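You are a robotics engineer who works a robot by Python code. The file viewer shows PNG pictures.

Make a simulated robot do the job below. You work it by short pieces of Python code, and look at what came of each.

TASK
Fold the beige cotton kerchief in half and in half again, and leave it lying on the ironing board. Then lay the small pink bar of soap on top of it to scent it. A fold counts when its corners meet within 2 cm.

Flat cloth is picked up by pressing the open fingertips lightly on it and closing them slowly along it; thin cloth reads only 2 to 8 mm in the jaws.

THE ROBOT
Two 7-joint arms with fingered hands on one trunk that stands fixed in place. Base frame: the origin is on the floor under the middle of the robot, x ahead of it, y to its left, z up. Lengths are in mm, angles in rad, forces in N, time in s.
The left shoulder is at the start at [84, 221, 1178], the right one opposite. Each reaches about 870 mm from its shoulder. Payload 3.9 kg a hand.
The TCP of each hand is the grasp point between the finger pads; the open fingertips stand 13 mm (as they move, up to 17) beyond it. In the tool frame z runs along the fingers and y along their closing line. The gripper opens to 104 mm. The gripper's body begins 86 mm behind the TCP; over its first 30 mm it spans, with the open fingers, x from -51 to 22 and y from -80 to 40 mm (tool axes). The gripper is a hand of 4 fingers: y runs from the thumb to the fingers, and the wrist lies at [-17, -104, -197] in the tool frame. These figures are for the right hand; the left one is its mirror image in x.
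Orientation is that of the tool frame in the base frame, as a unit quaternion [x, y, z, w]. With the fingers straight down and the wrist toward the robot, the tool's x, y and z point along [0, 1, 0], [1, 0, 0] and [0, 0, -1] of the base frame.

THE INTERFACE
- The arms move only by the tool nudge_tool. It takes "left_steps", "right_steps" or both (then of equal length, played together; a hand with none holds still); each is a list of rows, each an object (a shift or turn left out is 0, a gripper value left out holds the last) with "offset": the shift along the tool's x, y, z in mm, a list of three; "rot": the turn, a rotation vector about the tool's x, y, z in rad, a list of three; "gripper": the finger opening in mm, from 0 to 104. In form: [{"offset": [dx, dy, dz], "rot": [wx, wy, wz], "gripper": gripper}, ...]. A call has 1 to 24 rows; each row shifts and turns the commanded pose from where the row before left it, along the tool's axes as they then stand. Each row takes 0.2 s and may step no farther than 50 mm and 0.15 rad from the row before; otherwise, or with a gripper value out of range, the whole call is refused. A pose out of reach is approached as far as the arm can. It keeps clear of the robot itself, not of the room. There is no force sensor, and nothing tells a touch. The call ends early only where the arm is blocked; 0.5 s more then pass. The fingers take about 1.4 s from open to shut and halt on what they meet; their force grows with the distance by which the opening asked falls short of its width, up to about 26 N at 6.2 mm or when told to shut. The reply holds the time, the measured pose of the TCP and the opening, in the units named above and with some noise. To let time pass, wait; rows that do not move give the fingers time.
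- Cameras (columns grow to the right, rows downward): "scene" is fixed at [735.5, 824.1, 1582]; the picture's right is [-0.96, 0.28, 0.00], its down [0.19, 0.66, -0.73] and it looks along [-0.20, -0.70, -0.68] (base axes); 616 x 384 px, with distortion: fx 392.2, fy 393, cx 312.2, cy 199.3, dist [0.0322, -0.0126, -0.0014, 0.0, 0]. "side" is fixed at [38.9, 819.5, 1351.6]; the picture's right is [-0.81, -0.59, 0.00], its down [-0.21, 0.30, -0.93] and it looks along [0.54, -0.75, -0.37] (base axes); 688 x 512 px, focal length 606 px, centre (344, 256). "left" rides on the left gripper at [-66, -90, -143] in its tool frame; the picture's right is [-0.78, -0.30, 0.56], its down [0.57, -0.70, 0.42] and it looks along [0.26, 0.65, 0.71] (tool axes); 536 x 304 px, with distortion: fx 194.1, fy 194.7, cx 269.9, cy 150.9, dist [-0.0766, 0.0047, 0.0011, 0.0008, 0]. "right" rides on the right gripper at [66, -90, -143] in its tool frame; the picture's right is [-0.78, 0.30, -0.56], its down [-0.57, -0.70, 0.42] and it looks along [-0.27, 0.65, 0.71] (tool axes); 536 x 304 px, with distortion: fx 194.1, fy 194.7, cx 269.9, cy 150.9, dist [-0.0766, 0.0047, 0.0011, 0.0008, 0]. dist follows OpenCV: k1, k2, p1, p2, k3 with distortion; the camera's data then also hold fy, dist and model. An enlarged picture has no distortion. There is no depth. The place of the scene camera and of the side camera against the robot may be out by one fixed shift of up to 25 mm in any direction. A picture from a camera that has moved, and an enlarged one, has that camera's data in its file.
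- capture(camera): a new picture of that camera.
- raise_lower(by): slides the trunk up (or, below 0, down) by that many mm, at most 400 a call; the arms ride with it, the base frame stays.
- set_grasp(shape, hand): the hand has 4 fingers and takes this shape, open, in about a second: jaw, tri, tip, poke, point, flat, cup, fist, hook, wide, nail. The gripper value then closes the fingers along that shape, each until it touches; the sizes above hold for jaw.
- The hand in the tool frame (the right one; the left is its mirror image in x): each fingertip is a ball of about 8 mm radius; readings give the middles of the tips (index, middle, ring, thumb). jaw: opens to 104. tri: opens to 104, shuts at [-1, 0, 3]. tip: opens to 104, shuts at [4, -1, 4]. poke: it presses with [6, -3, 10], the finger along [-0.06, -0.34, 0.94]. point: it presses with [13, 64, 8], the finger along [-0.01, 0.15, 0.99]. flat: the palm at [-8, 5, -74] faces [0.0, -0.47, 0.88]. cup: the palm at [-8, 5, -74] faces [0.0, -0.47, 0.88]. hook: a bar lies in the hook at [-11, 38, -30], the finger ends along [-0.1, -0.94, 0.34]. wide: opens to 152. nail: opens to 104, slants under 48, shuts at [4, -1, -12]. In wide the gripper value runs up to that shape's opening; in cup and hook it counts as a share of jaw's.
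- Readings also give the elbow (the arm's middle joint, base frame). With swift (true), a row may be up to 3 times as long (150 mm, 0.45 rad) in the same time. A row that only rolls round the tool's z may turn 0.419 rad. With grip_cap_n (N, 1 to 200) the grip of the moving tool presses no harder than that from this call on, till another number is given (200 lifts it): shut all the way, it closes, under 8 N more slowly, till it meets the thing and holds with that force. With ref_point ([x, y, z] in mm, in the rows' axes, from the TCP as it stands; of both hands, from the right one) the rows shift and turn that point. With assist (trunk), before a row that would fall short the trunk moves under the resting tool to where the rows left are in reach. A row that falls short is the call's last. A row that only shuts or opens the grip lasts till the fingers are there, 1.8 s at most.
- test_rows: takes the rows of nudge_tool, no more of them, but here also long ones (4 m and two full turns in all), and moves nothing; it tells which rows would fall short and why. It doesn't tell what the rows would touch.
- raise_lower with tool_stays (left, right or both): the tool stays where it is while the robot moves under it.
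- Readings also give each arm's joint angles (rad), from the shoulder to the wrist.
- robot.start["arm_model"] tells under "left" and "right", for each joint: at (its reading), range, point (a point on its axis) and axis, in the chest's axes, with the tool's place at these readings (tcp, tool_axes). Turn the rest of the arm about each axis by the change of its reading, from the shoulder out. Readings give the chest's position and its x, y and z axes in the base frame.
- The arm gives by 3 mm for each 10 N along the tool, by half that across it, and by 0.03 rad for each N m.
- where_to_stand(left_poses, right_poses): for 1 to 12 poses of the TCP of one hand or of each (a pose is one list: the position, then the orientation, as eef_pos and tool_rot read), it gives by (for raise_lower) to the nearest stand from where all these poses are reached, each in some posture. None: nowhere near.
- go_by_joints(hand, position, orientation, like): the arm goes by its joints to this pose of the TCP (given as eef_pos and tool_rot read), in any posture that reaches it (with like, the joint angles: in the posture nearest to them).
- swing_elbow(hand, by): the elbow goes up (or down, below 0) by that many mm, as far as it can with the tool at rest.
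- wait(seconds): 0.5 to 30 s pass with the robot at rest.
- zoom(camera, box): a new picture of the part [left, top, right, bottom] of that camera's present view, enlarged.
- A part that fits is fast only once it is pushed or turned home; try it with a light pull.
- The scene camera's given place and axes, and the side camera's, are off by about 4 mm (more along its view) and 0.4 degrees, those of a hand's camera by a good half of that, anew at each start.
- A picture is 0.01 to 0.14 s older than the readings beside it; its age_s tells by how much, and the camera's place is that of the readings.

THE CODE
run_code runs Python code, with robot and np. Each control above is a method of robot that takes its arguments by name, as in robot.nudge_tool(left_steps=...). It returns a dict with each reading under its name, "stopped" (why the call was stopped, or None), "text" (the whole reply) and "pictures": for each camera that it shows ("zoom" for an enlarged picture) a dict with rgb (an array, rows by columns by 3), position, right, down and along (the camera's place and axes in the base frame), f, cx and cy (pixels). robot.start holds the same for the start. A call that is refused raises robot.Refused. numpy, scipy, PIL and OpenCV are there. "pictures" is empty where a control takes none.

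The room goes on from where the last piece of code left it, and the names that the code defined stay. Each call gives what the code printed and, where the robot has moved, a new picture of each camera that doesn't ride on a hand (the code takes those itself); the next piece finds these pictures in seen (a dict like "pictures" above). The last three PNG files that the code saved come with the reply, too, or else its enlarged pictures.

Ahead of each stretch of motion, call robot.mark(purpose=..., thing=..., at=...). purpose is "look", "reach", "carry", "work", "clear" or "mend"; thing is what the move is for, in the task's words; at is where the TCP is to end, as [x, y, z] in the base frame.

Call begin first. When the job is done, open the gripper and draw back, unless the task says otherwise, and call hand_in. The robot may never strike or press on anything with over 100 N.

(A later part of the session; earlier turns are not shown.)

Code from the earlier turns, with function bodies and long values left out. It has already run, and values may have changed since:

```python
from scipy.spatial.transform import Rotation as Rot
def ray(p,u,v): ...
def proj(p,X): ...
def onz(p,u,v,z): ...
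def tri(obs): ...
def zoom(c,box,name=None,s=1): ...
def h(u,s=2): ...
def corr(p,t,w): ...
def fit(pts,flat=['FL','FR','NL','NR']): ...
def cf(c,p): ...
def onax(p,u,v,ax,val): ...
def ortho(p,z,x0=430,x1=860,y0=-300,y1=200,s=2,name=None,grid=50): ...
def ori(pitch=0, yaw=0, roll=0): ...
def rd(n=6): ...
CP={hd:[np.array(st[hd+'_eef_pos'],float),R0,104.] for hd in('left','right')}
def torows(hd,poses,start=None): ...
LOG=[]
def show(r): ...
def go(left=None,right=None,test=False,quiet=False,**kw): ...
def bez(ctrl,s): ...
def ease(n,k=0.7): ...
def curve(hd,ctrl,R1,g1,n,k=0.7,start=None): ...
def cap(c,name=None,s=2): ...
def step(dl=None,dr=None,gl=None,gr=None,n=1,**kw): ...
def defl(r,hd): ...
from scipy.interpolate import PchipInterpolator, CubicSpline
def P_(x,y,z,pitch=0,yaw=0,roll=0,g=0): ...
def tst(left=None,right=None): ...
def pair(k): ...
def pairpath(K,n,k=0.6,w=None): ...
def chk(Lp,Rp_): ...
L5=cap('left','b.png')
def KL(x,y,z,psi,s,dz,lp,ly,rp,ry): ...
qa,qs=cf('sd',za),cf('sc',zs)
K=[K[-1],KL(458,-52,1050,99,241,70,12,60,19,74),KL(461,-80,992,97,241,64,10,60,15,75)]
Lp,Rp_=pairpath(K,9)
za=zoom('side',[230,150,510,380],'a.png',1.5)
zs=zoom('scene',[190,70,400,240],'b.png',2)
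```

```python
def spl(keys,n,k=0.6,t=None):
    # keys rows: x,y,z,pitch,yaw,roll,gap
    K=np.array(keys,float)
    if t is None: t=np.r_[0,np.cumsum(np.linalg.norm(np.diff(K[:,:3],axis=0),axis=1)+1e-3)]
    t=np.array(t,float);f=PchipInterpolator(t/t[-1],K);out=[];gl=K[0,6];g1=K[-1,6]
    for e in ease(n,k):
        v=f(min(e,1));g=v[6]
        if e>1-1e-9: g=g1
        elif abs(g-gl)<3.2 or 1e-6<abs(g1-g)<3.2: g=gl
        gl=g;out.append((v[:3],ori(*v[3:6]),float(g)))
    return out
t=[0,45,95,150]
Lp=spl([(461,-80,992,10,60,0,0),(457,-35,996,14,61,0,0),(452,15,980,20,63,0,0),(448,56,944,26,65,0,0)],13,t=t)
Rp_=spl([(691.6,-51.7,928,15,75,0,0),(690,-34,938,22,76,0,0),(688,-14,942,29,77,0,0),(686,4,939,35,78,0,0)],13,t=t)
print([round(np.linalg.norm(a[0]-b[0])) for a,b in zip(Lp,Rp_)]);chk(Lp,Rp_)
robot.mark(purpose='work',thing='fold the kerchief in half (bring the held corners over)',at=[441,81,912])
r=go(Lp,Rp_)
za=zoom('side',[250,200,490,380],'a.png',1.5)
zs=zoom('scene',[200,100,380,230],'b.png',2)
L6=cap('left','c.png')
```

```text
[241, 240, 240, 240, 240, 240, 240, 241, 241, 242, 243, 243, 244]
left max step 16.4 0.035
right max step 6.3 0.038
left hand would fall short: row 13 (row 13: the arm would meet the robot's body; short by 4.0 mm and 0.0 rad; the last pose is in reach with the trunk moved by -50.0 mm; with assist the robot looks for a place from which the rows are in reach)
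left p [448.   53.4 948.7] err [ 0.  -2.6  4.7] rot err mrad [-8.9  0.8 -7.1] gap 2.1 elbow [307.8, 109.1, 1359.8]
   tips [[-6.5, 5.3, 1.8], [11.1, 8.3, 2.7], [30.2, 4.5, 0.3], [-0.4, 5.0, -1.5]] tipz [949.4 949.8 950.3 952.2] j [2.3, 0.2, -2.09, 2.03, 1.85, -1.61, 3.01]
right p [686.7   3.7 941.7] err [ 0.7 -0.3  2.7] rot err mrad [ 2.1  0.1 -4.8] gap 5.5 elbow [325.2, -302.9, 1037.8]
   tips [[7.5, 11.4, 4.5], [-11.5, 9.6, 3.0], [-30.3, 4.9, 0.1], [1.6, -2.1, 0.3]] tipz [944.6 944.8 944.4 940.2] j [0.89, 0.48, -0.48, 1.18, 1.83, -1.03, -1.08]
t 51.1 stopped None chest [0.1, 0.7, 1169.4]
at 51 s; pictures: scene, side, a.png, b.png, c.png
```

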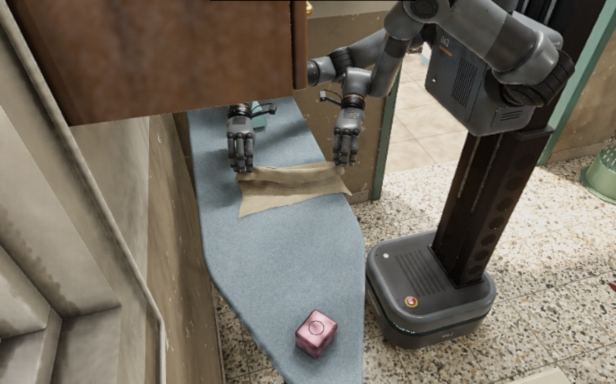

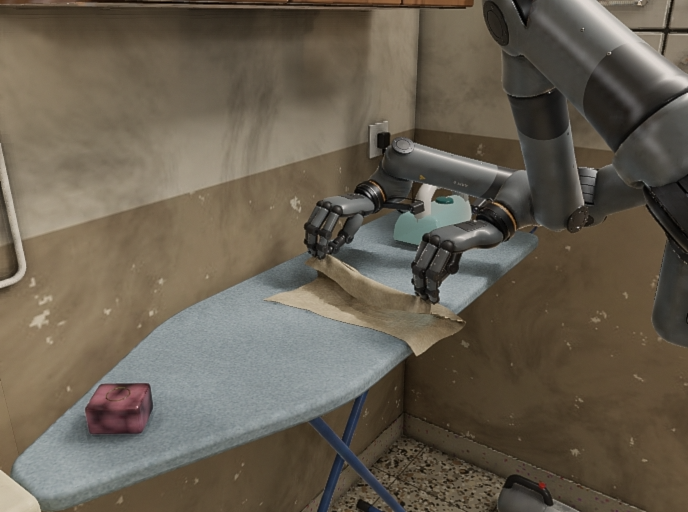

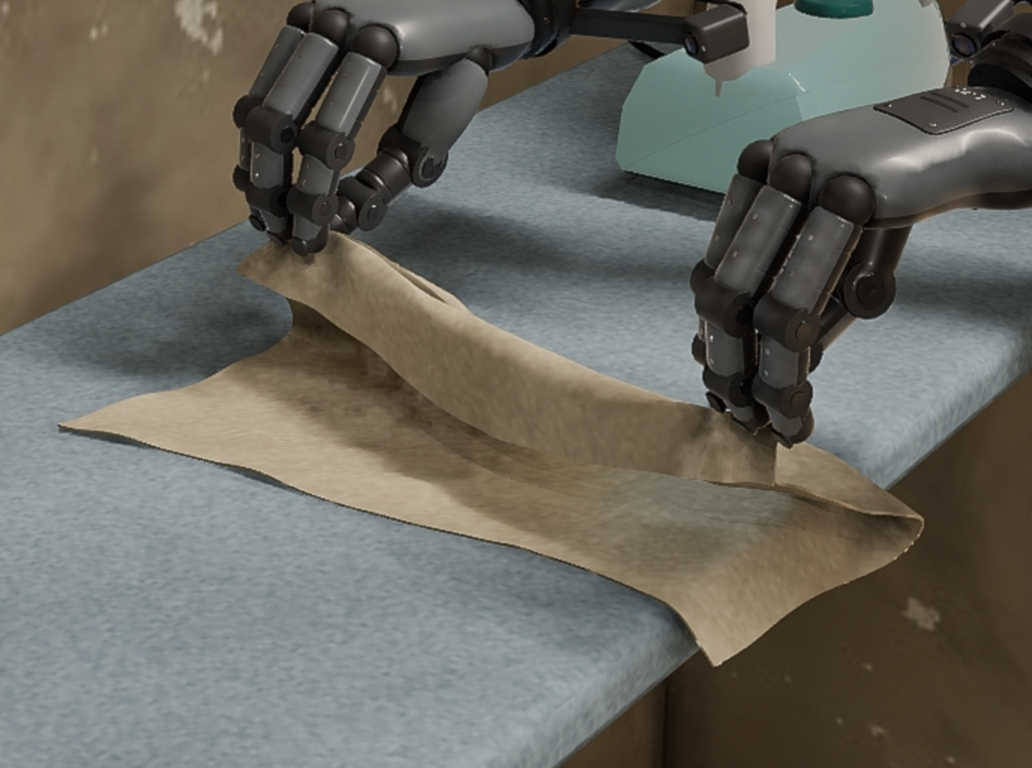

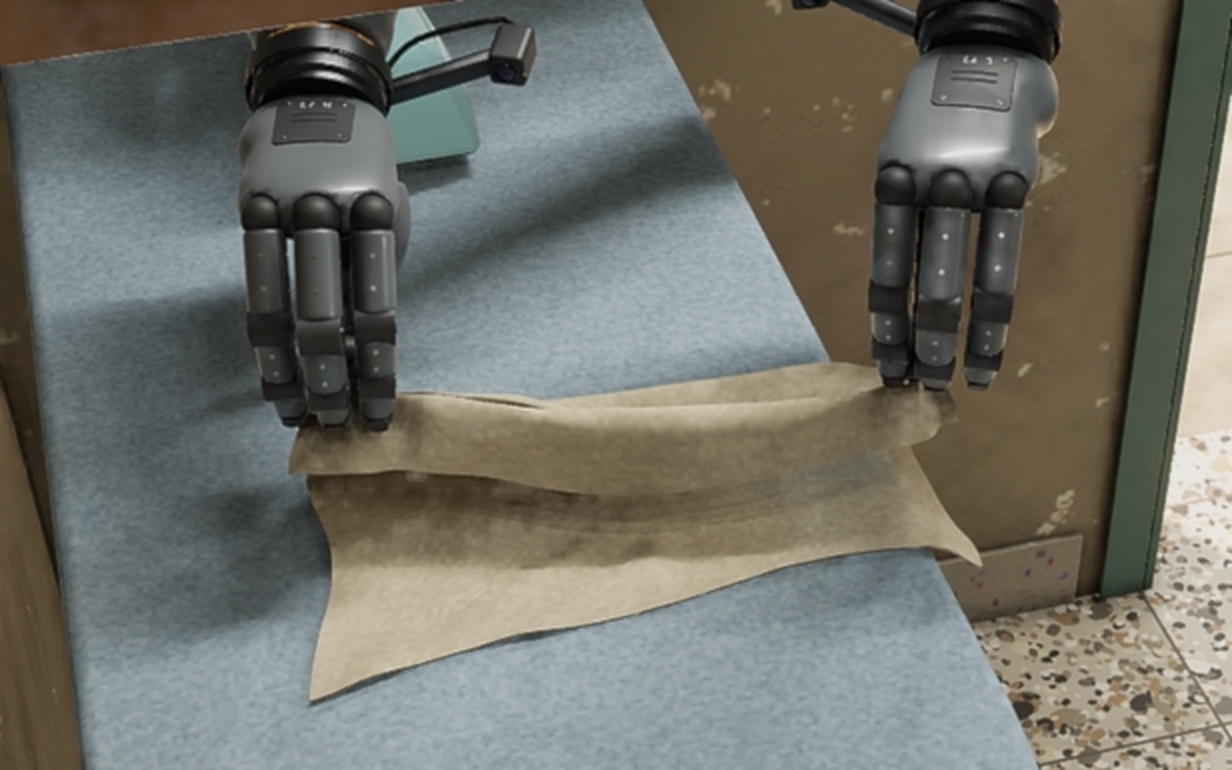

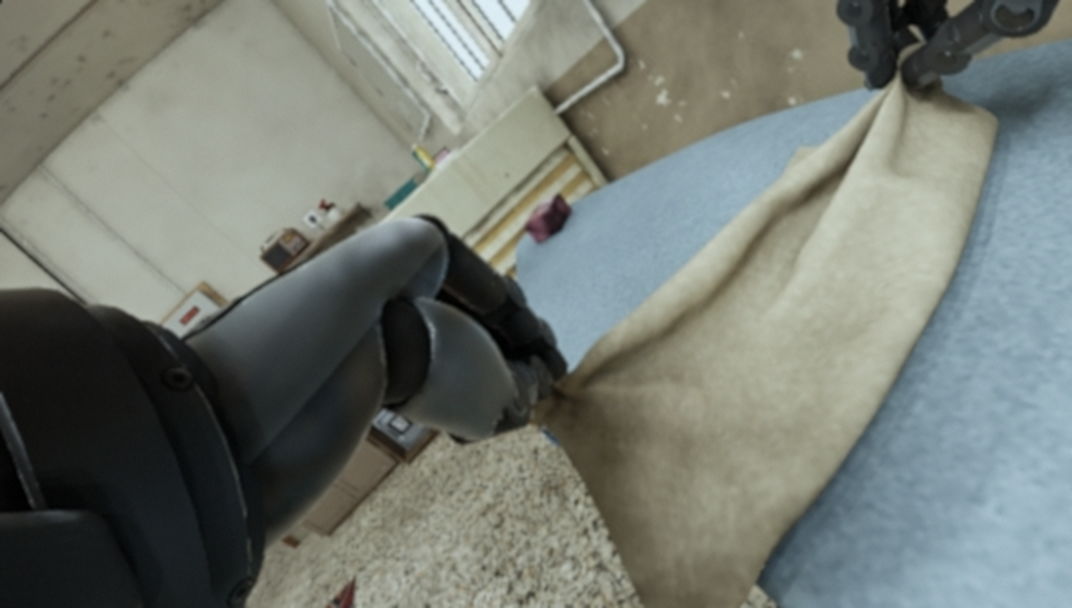

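```python
qa,qs=cf('sd',za),cf('sc',zs)
def curve3(qs,ptsA,sA,qa,polyB,sB):
    B=np.array(polyB,float);tt=np.linspace(0,len(B)-1,400);BB=np.stack([np.interp(tt,np.arange(len(B)),B[:,i]) for i in(0,1)],1)
    out=[]
    for u,v in ptsA:
        o,d=ray(qs,h(u,sA),h(v,sA));zz=np.linspace(850,1000,600);XX=o+np.outer((zz-o[2])/d[2],d)
        pp=(proj(qa,XX)+.5)*sB-.5;D=np.linalg.norm(pp[:,None]-BB[None],axis=2);i=np.unravel_index(D.argmin(),D.shape)[0]
        out.append(np.r_[XX[i],D.min()])
    return np.array(out)
print(curve3(qs,[(289,473),(400,471),(500,480),(580,493),(660,495),(760,475),(860,456),(935,437),(957,421)],2,qa,[(236,269),(290,299),(345,328),(385,365),(440,410),(500,438),(560,458),(630,472),(700,481),(775,487)],1.5))
print('NL',tri([(qa,h(716,1.5),h(666,1.5)),(qs,h(981),h(567))]),'NR',tri([(qa,h(59,1.5),h(426,1.5)),(qs,h(310),h(702))]))
print(onax(qa,h(923,1.5),h(522,1.5),2,890),onax(qa,h(923,1.5),h(522,1.5),2,880))
```

```text
[[721.3  18.6 920.6   3.3]
 [674.6  30.5 920.4   0.1]
 [621.8 -34.  850.    0.1]
 [597.3  39.3 896.3   0.1]
 [573.6  93.8 934.4   0.1]
 [518.3  56.5 902.1   0.3]
 [476.2  70.4 914.4   0.4]
 [444.3  78.3 924.1   0.1]
 [430.7  69.3 923.1   0.3]]
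NL (array([429.4, 107.2, 867.8]), [0.0, 0.0]) NR (array([732.3, 121.2, 882.8]), [0.5, 0.5])
[400.1   3.5 890. ] [407.7 -14.4 880. ]
at 51 s; pictures: none, as the robot has not moved
```

```python
Lp=spl([(448,56,944,26,65,0,0),(448,54,939,22,62,0,0),(448,55,935,19,60,0,0),(447,60,933,18,60,0,0),(446,64,932,18,60,0,0)],14,k=0.2,t=[0,1,2,3,4])
Rp_=spl([(686,4,939,35,78,0,0),(688,0,922,28,77,0,0),(689,0,920,22,76,0,22),(690,2,935,18,75,0,46),(690,2,975,16,72,0,60)],14,k=0.2,t=[0,1,2,3,4])
print([round(x[2]) for x in Rp_]);chk(Lp,Rp_)
```

```text
[0, 0, 0, 0, 5, 13, 22, 30, 38, 45, 50, 54, 54, 60]
left max step 1.9 0.024
right max step 12.1 0.035
every row is in reach
at 51 s; pictures: scene, side
```

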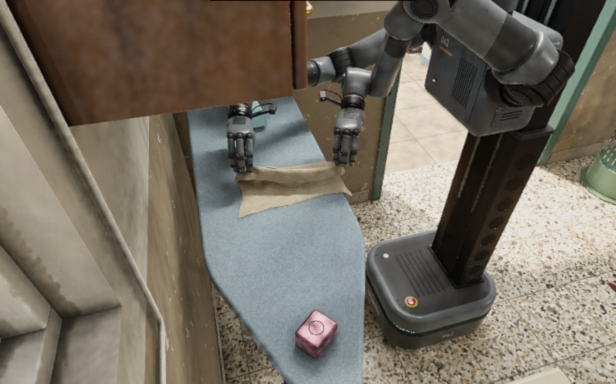

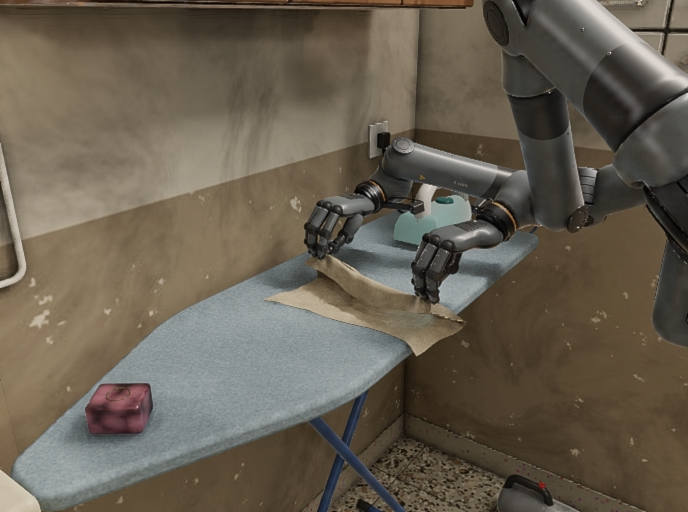

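```python
robot.mark(purpose='work',thing='fold the kerchief in half (set the right corner down)',at=[690,2,975])
r=go(Lp,Rp_)
za=zoom('side',[250,200,490,380],'a.png',1.5)
zs=zoom('scene',[200,100,380,230],'b.png',2)
R6=cap('right','c.png')
```

```text
left p [447.4  60.  936.9] err [ 1.4 -4.   4.9] rot err mrad [-7.3  4.  -6.6] gap 2.1 elbow [310.1, 143.1, 1372.1]
   tips [[-6.5, 5.3, 1.8], [11.1, 8.3, 2.7], [30.2, 4.5, 0.3], [-0.4, 5.0, -1.5]] tipz [936.8 936.8 938.  939.8] j [2.3, 0.33, -2.11, 2.16, 1.73, -1.47, 2.99]
right p [690.7   0.3 978.1] err [ 0.7 -1.7  3.1] rot err mrad [-3.  -0.5  3.6] gap 58.2 elbow [347.6, -308.4, 1085.8]
   tips [[9.8, 37.0, 4.8], [-10.3, 37.3, 4.2], [-33.1, 39.0, -0.2], [0.3, -37.5, 2.5]] tipz [983.6 984.3 989.  965.5] j [1.07, 0.57, -0.69, 1.29, 1.58, -1.06, -0.62]
t 54.6 stopped None chest [0.4, -0.0, 1172.4]
at 55 s; pictures: scene, side, a.png, b.png, c.png
```

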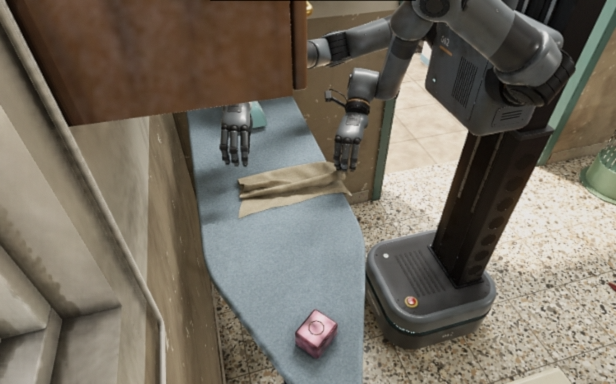

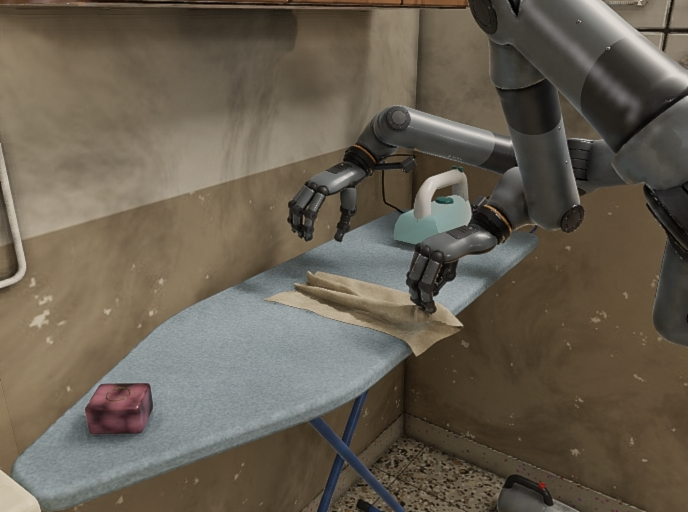

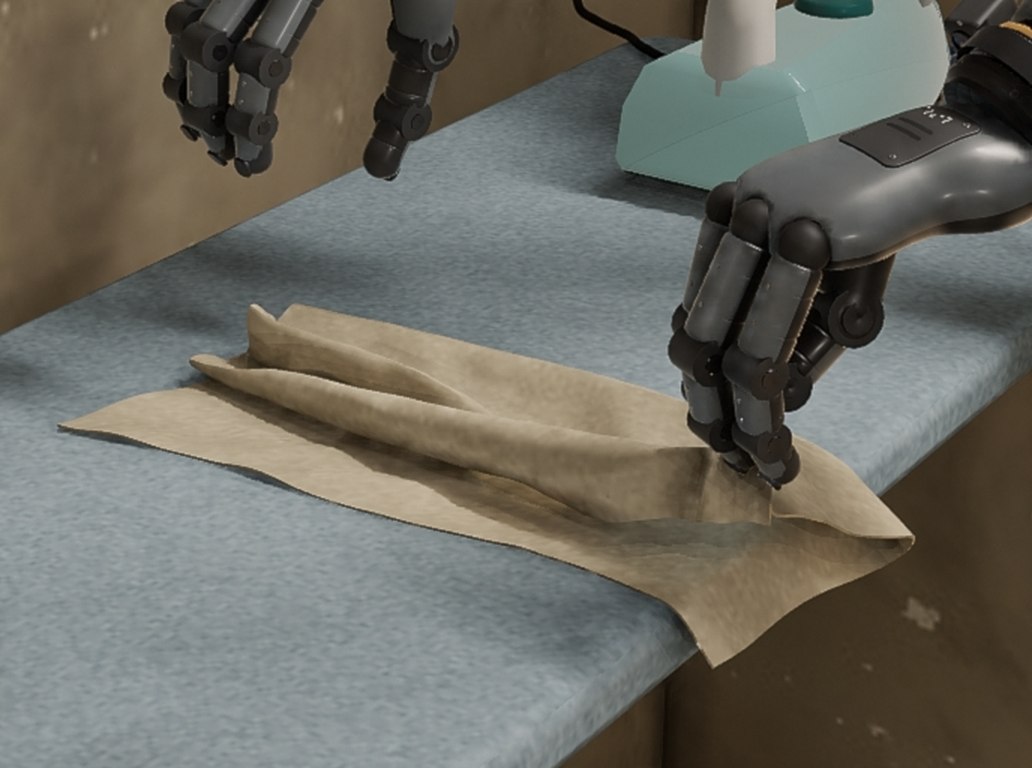

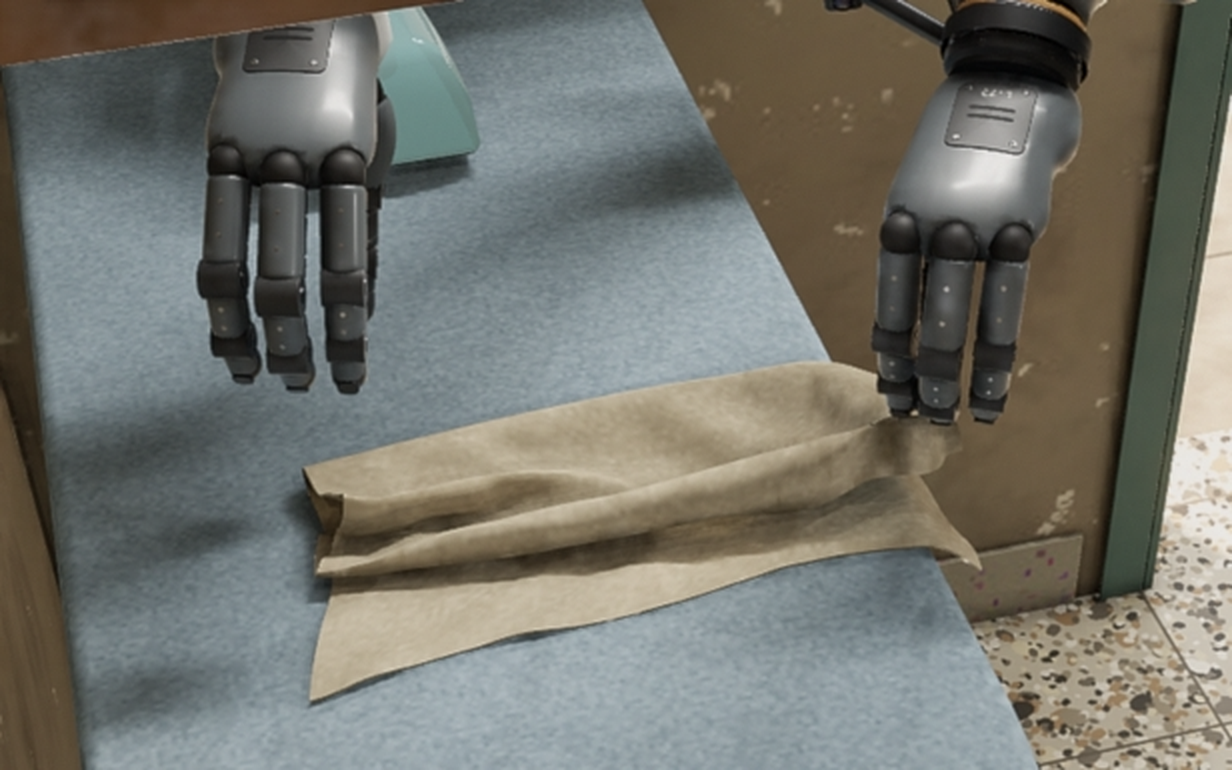

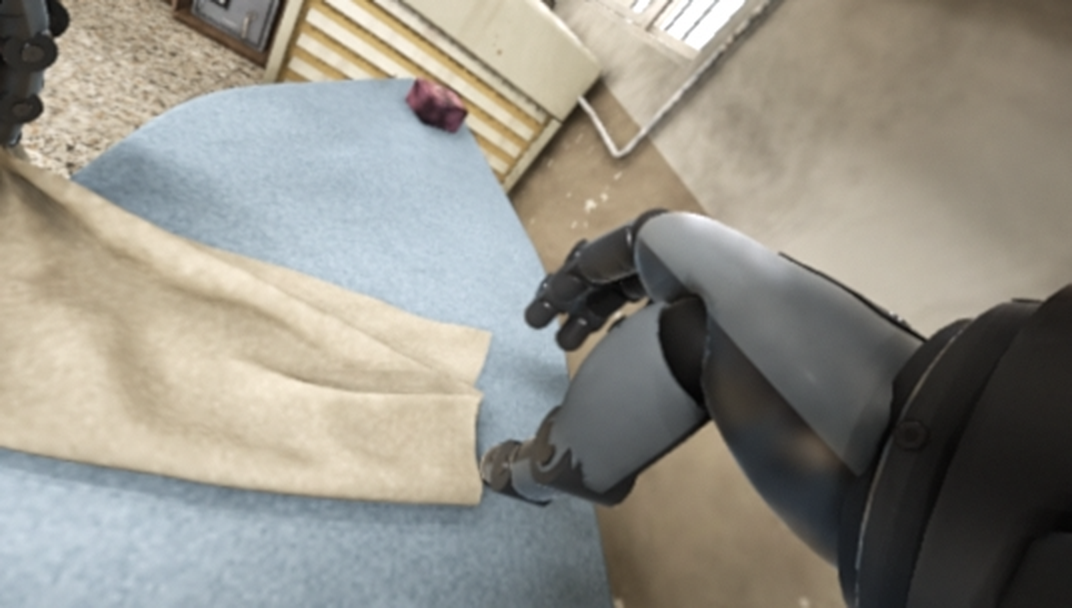

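```python
r=LOG[-1]
CP['left'][0]=CP['left'][0]+[0.8,-3.5,3.5];CP['left'][1]=Rot.from_rotvec([-.008,.003,-.007])*CP['left'][1]
za=zoom('side',[275,255,355,315],'a.png',1.5)
zs=zoom('scene',[228,168,288,218],'b.png',2)
zl=zoom('left',[370,40,520,150],'c.png',2)
```

```text
at 55 s; pictures: a.png, b.png, c.png
```

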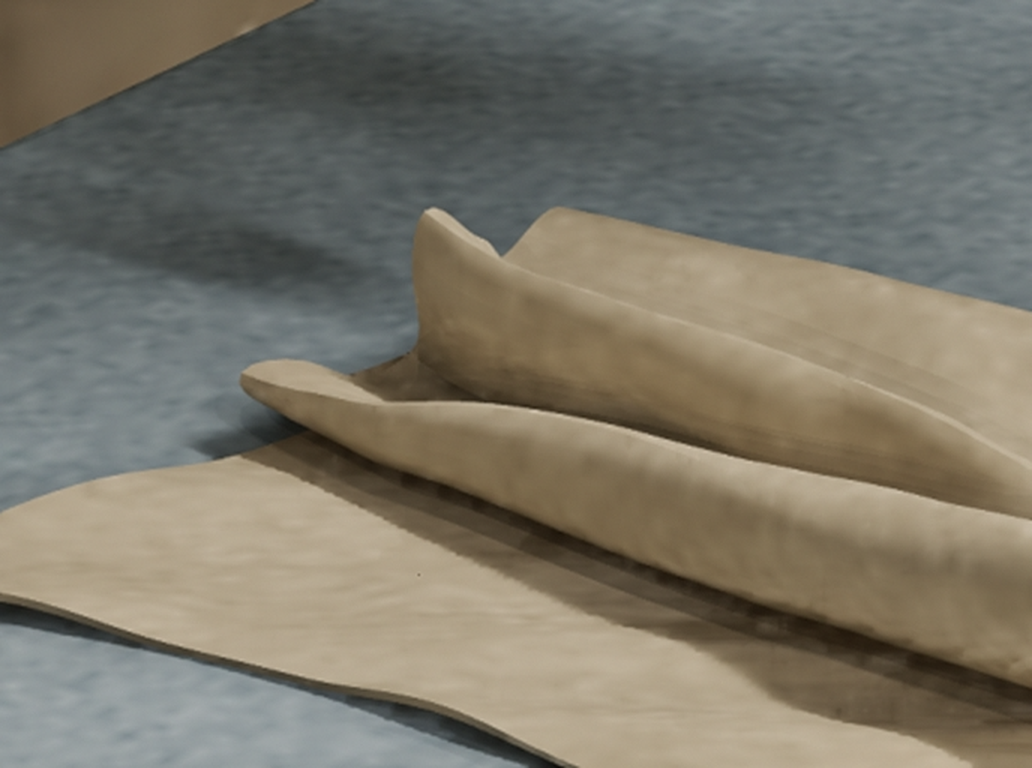

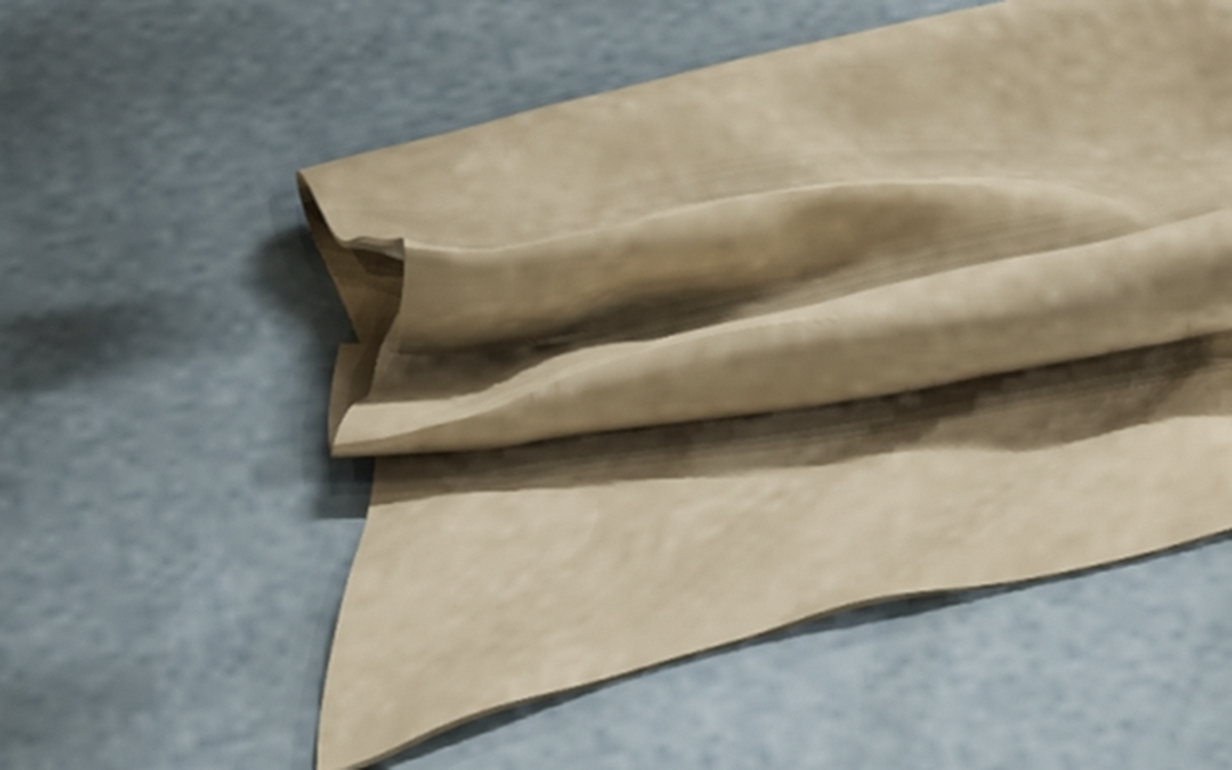

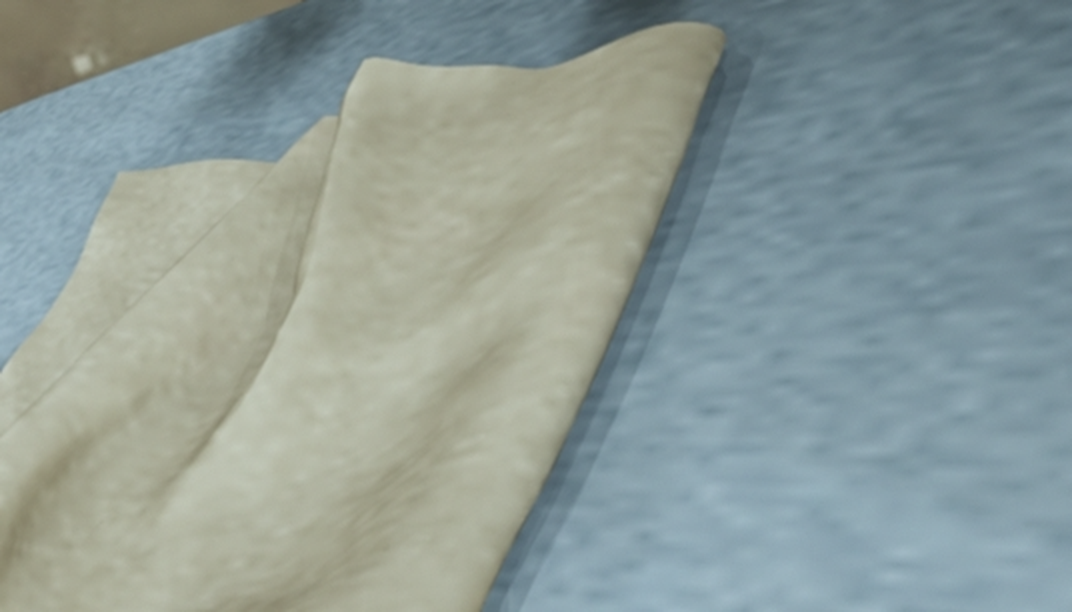

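```python
qa,qs=cf('sd',za),cf('sc',zs)
T=lambda a,b:tri([(qa,h(a[0],1.5),h(a[1],1.5)),(qs,h(b[0]),h(b[1]))])
print('crease end',T((241,380),(332,452)),'pleat top',T((430,209),(404,239)),'bulb',T((558,208),(300,171)),'valley',T((418,355),(390,350)))
print('tucked corner',onz(qs,h(339),h(343),884))
print('outer crease top',curve3(qs,[(352,405),(450,400),(560,360),(700,330),(850,295),(1000,262)],2,qa,[(270,361),(330,368),(385,400),(480,402),(600,422),(700,450),(850,480),(1031,512)],1.5))
print('outer crease low',curve3(qs,[(380,457),(500,445),(700,418),(900,392),(1100,355)],2,qa,[(243,390),(300,425),(400,470),(550,530),(700,585),(850,630),(1031,685)],1.5))
print('pleat',curve3(qs,[(470,249),(600,230),(750,194),(900,179)],2,qa,[(430,209),(500,257),(600,295),(700,325),(850,375),(1031,470)],1.5))
```

```text
crease end (array([718.6,  53.8, 890.7]), [0.7, 0.7]) pleat top (array([700.2,  32.2, 914.8]), [0.1, 0.1]) bulb (array([713.4, -13.6, 895.9]), [0.2, 0.2]) valley (array([705.2,  30. , 889.6]), [0.5, 0.5])
tucked corner [713.2  19.9 884. ]
outer crease top [[713.8  45.3 891.8   0.4]
 [698.4  58.  900.1   0.3]
 [678.7  49.5 896.8   0.7]
 [655.3  54.9 902.3   0.7]
 [629.4  54.4 903.3   0.5]
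 [604.   58.  907.6   0.8]]
outer crease low [[711.4  61.7 893.8   5.6]
 [691.4  59.6 889.6   0.1]
 [657.5  58.9 886.3   0.4]
 [623.9  64.4 888.6   0.5]
 [589.6  67.3 890.8   0.6]]
pleat [[689.5  31.  908.8   8.4]
 [667.8  34.4 910.6   0.3]
 [640.7  26.  905.3   0.3]
 [613.3  18.4 896.1   0.3]]
at 55 s; pictures: none, as the robot has not moved
```

```python
def run(Lp=None,Rp_=None,**kw):
    a={}
    for hd,ps in(('left',Lp),('right',Rp_)):
        if ps is not None:
            a[hd+'_steps'],_=torows(hd,ps)
            ms=max(np.linalg.norm(x['offset']) for x in a[hd+'_steps']);mr=max(np.linalg.norm(x['rot']) for x in a[hd+'_steps'])
            assert ms<50 and mr<0.15,(hd,ms,mr)
    t=robot.test_rows(**a)['text']
    if 'every row is in reach' not in t: print(t);raise RuntimeError('not moved')
    return go(Lp,Rp_,**kw)
Rp_=spl([(690,2,975,16,72,0,60),(689,48,950,5,76,0,30),(688,66,925,-3,78,0,22),(688,66,908,-4,78,0,22),(688,62,897.5,-4,78,0,22)],12,t=[0,50,85,108,128])
robot.mark(purpose='mend',thing='pinch the tucked corner of the kerchief',at=[688,62,898])
r=run(None,Rp_)
za=zoom('side',[265,245,355,315],'a.png',1.5)
zs=zoom('scene',[222,168,282,218],'b.png',2)
zl=zoom('left',[370,40,520,150],'c.png',2)
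```

```text
left p [447.7  59.9 937. ] err [ 0.9 -0.6  1.5] rot err mrad [0.7 1.  0.4] gap 2.1 elbow [310.1, 143.1, 1372.1]
   tips [[-6.5, 5.3, 1.8], [11.1, 8.3, 2.7], [30.2, 4.5, 0.3], [-0.4, 5.0, -1.5]] tipz [936.9 936.9 938.1 939.9] j [2.3, 0.33, -2.11, 2.16, 1.73, -1.47, 2.99]
right p [689.   60.5 899.8] err [ 1.  -1.5  2.3] rot err mrad [1.5 0.7 4.9] gap 20.3 elbow [371.2, -186.4, 1121.9]
   tips [[7.9, 17.5, 4.4], [-11.2, 19.2, 3.8], [-31.9, 19.5, 0.7], [-0.2, -17.8, 2.7]] tipz [894.2 894.7 897.7 898.3] j [1.31, 0.21, -0.89, 0.75, 1.47, -1.18, -0.73]
t 57.3 stopped None chest [0.6, -0.0, 1172.4]
at 57 s; pictures: scene, side, a.png, b.png, c.png
```

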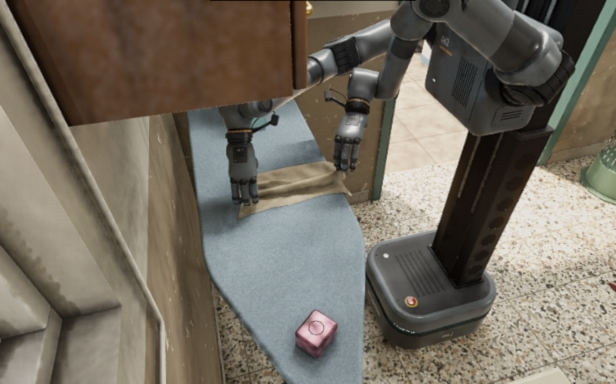

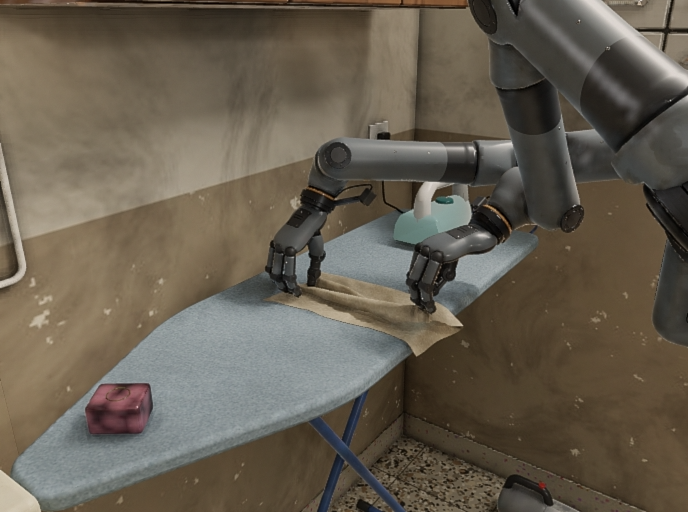

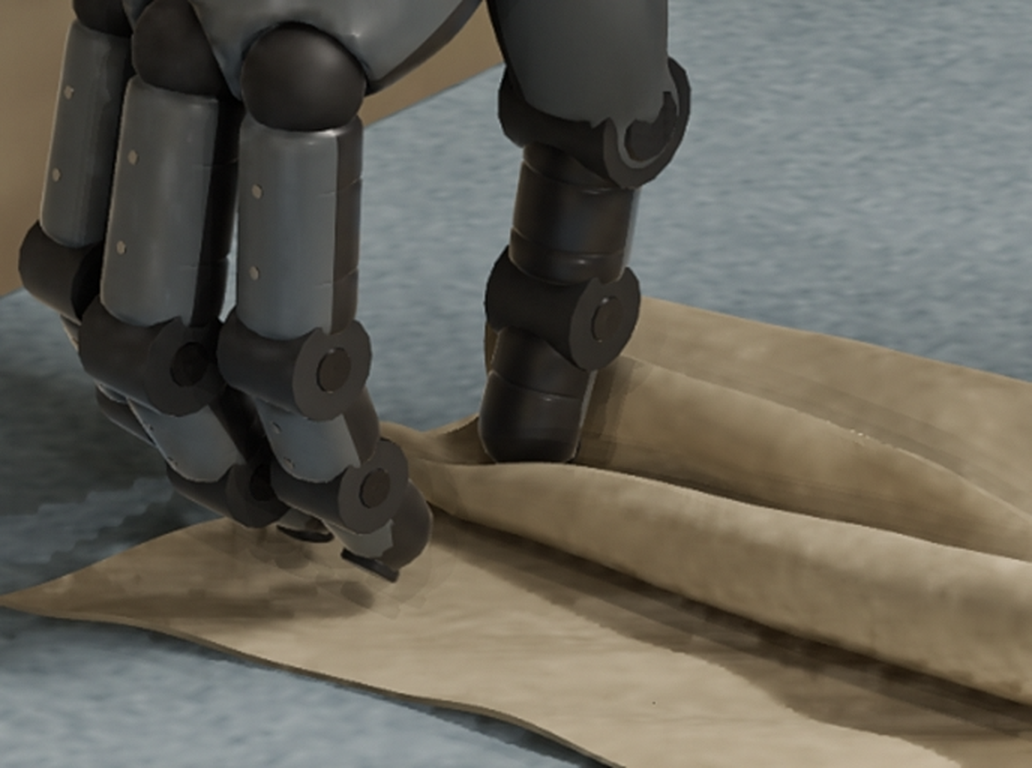

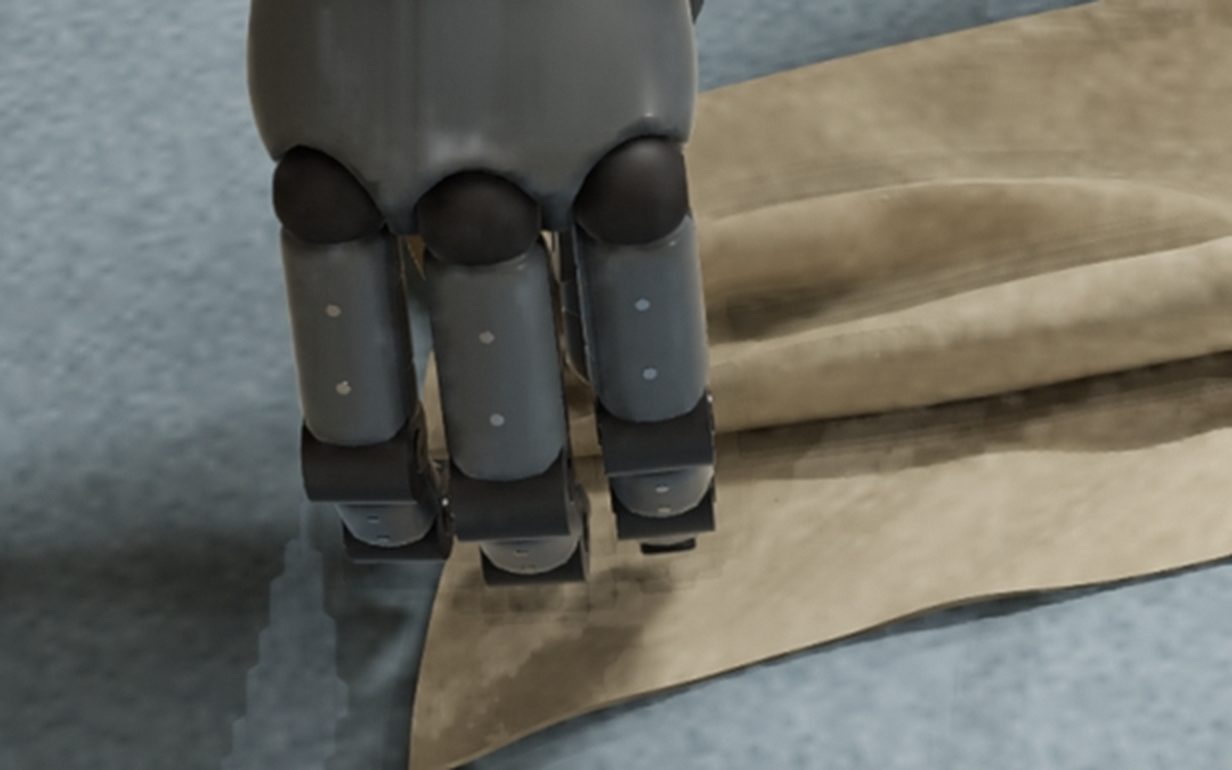

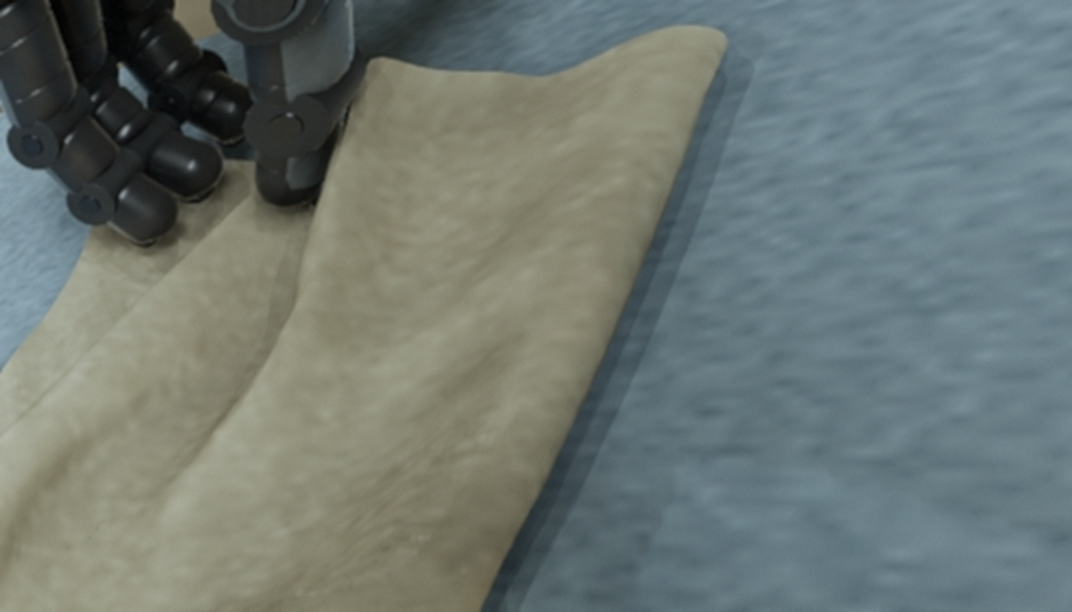

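```python
Rr=CP['right'][1]
Rp_=[(np.array([688,62,895.]),Rr,22),(np.array([688,61.5,893.5]),Rr,22)]+[(np.array([688-0.2*i,61-1.0*i,893.5]),Rr,g) for i,g in enumerate((18,14,10.5,7,3.5,0))]
Rp_+=[Rp_[-1]]*2
r=run(None,Rp_)
za=zoom('side',[265,245,355,315],'a.png',1.5)
zl=zoom('left',[370,40,520,150],'c.png',2)
```

```text
left p [447.6  59.9 937. ] err [ 0.8 -0.6  1.5] rot err mrad [0.7 1.  0.4] gap 2.1 elbow [310.1, 143.1, 1372.1]
   tips [[-6.5, 5.3, 1.8], [11.1, 8.3, 2.7], [30.2, 4.5, 0.3], [-0.4, 5.0, -1.5]] tipz [936.9 936.9 938.1 939.9] j [2.3, 0.33, -2.11, 2.16, 1.73, -1.47, 2.99]
right p [687.5  56.7 895.3] err [0.5 0.7 1.8] rot err mrad [1.5 0.7 4.9] gap 2.6 elbow [370.0, -194.4, 1115.3]
   tips [[7.0, 6.9, 2.6], [-10.7, 7.0, 2.2], [-29.6, 4.7, 1.2], [-0.9, 4.5, -2.2]] tipz [892.2 892.6 893.8 897.2] j [1.29, 0.23, -0.89, 0.79, 1.47, -1.18, -0.72]
t 60.2 stopped None chest [0.5, -0.0, 1172.4]
at 60 s; pictures: scene, side, a.png, c.png
```

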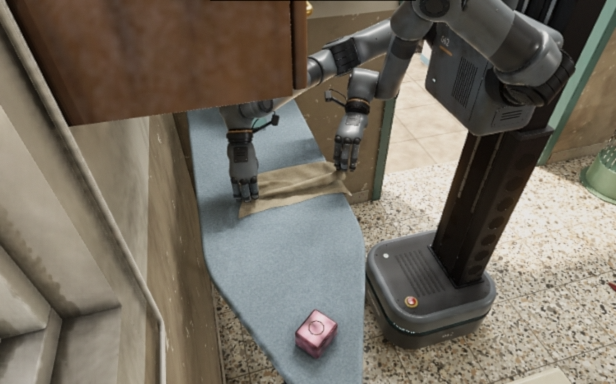

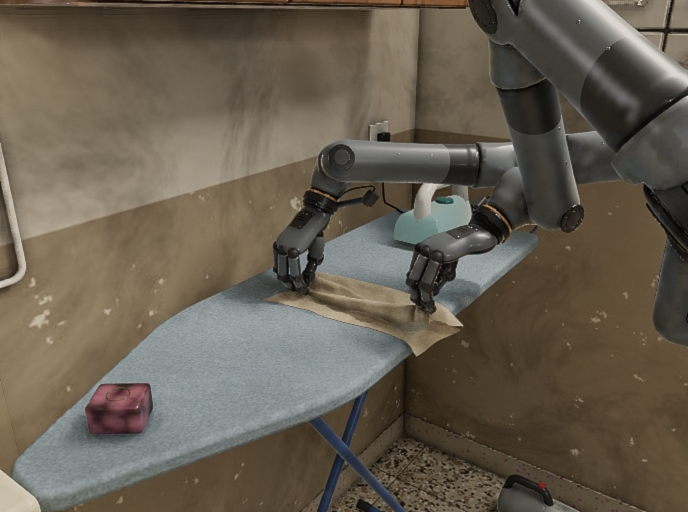

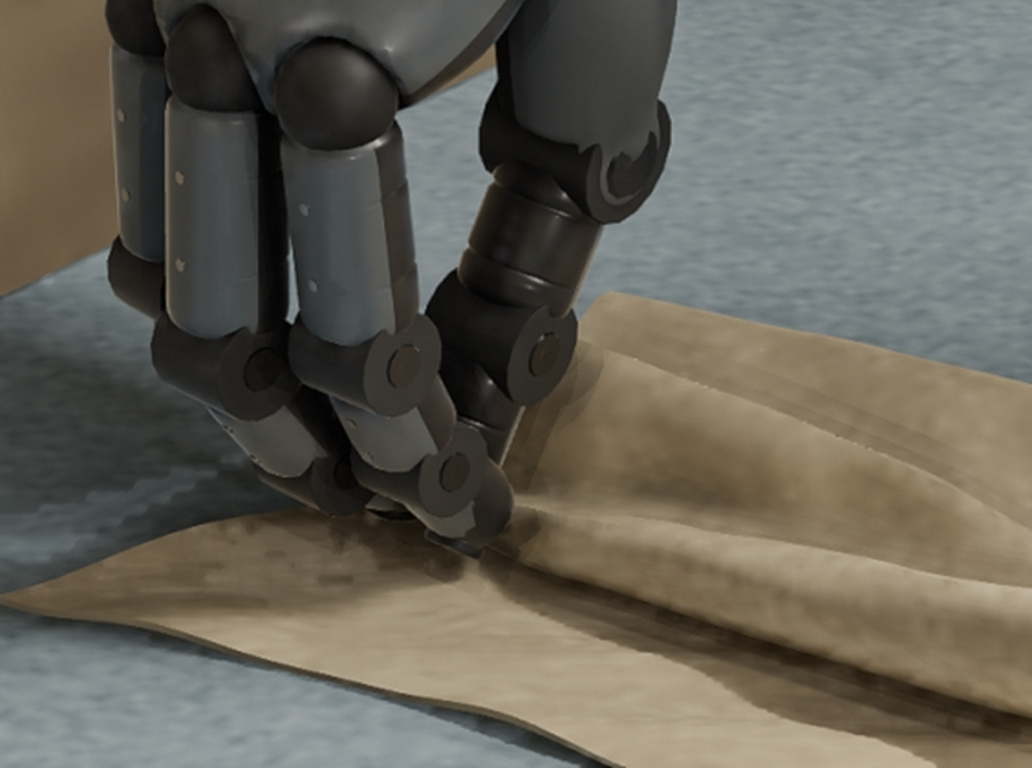

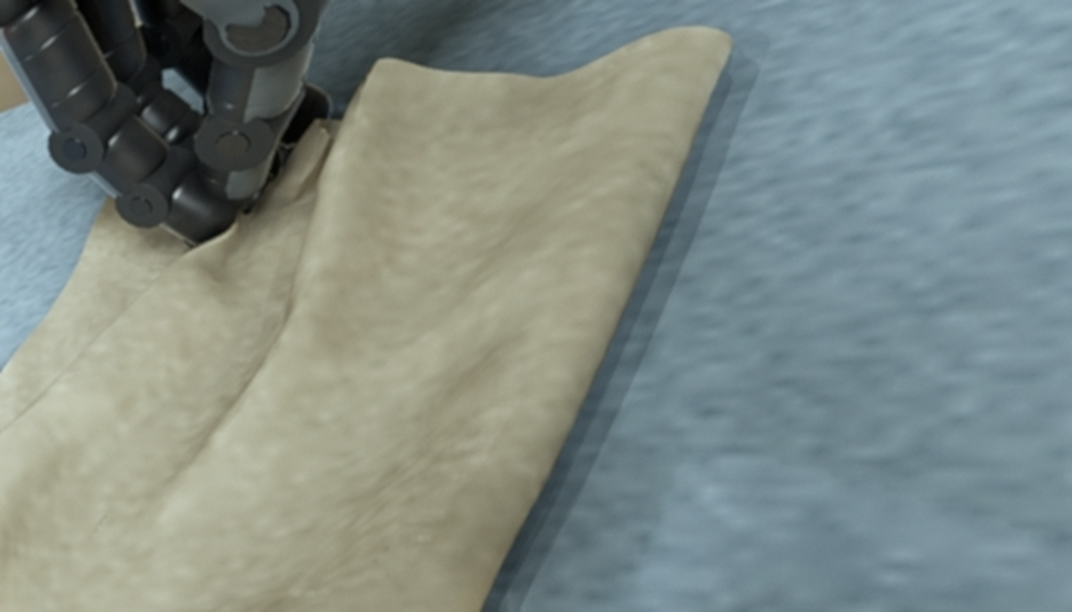

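```python
Rp_=spl([(687,56,893.5,-4,78,0,0),(687,56,912,2,78,0,0),(687,62,935,14,78,0,0),(686,68,945,24,78,0,0)],9,t=[0,18,42,56])
robot.mark(purpose='mend',thing='draw out the tucked corner of the kerchief',at=[690,80,900])
r=run(None,Rp_)
za=zoom('side',[250,220,480,380],'a.png',1.5)
zs=zoom('scene',[210,130,370,230],'b.png',2)
zl=cap('left','c.png')
```

```text
left p [447.6  59.9 937. ] err [ 0.8 -0.6  1.5] rot err mrad [0.7 1.  0.4] gap 2.1 elbow [314.2, 144.2, 1373.5]
   tips [[-6.5, 5.3, 1.8], [11.1, 8.3, 2.7], [30.2, 4.5, 0.3], [-0.4, 5.0, -1.5]] tipz [936.9 936.9 938.1 939.9] j [2.3, 0.33, -2.11, 2.16, 1.73, -1.47, 2.99]
right p [687.2  67.3 947.2] err [ 1.2 -0.7  2.2] rot err mrad [ 4.6 -0.7 -1.6] gap 0.0 elbow [349.0, -266.3, 1065.2]
   tips [[6.9, 6.9, 3.6], [-11.1, 4.3, 3.9], [-30.2, 4.0, 0.9], [-1.1, 0.4, 1.1]] tipz [946.8 945.4 948.  946.4] j [1.05, 0.4, -0.66, 1.13, 1.66, -0.99, -0.85]
t 62.7 stopped None chest [0.7, 0.2, 1170.4]
at 64 s; pictures: scene, side, a.png, b.png, c.png
```

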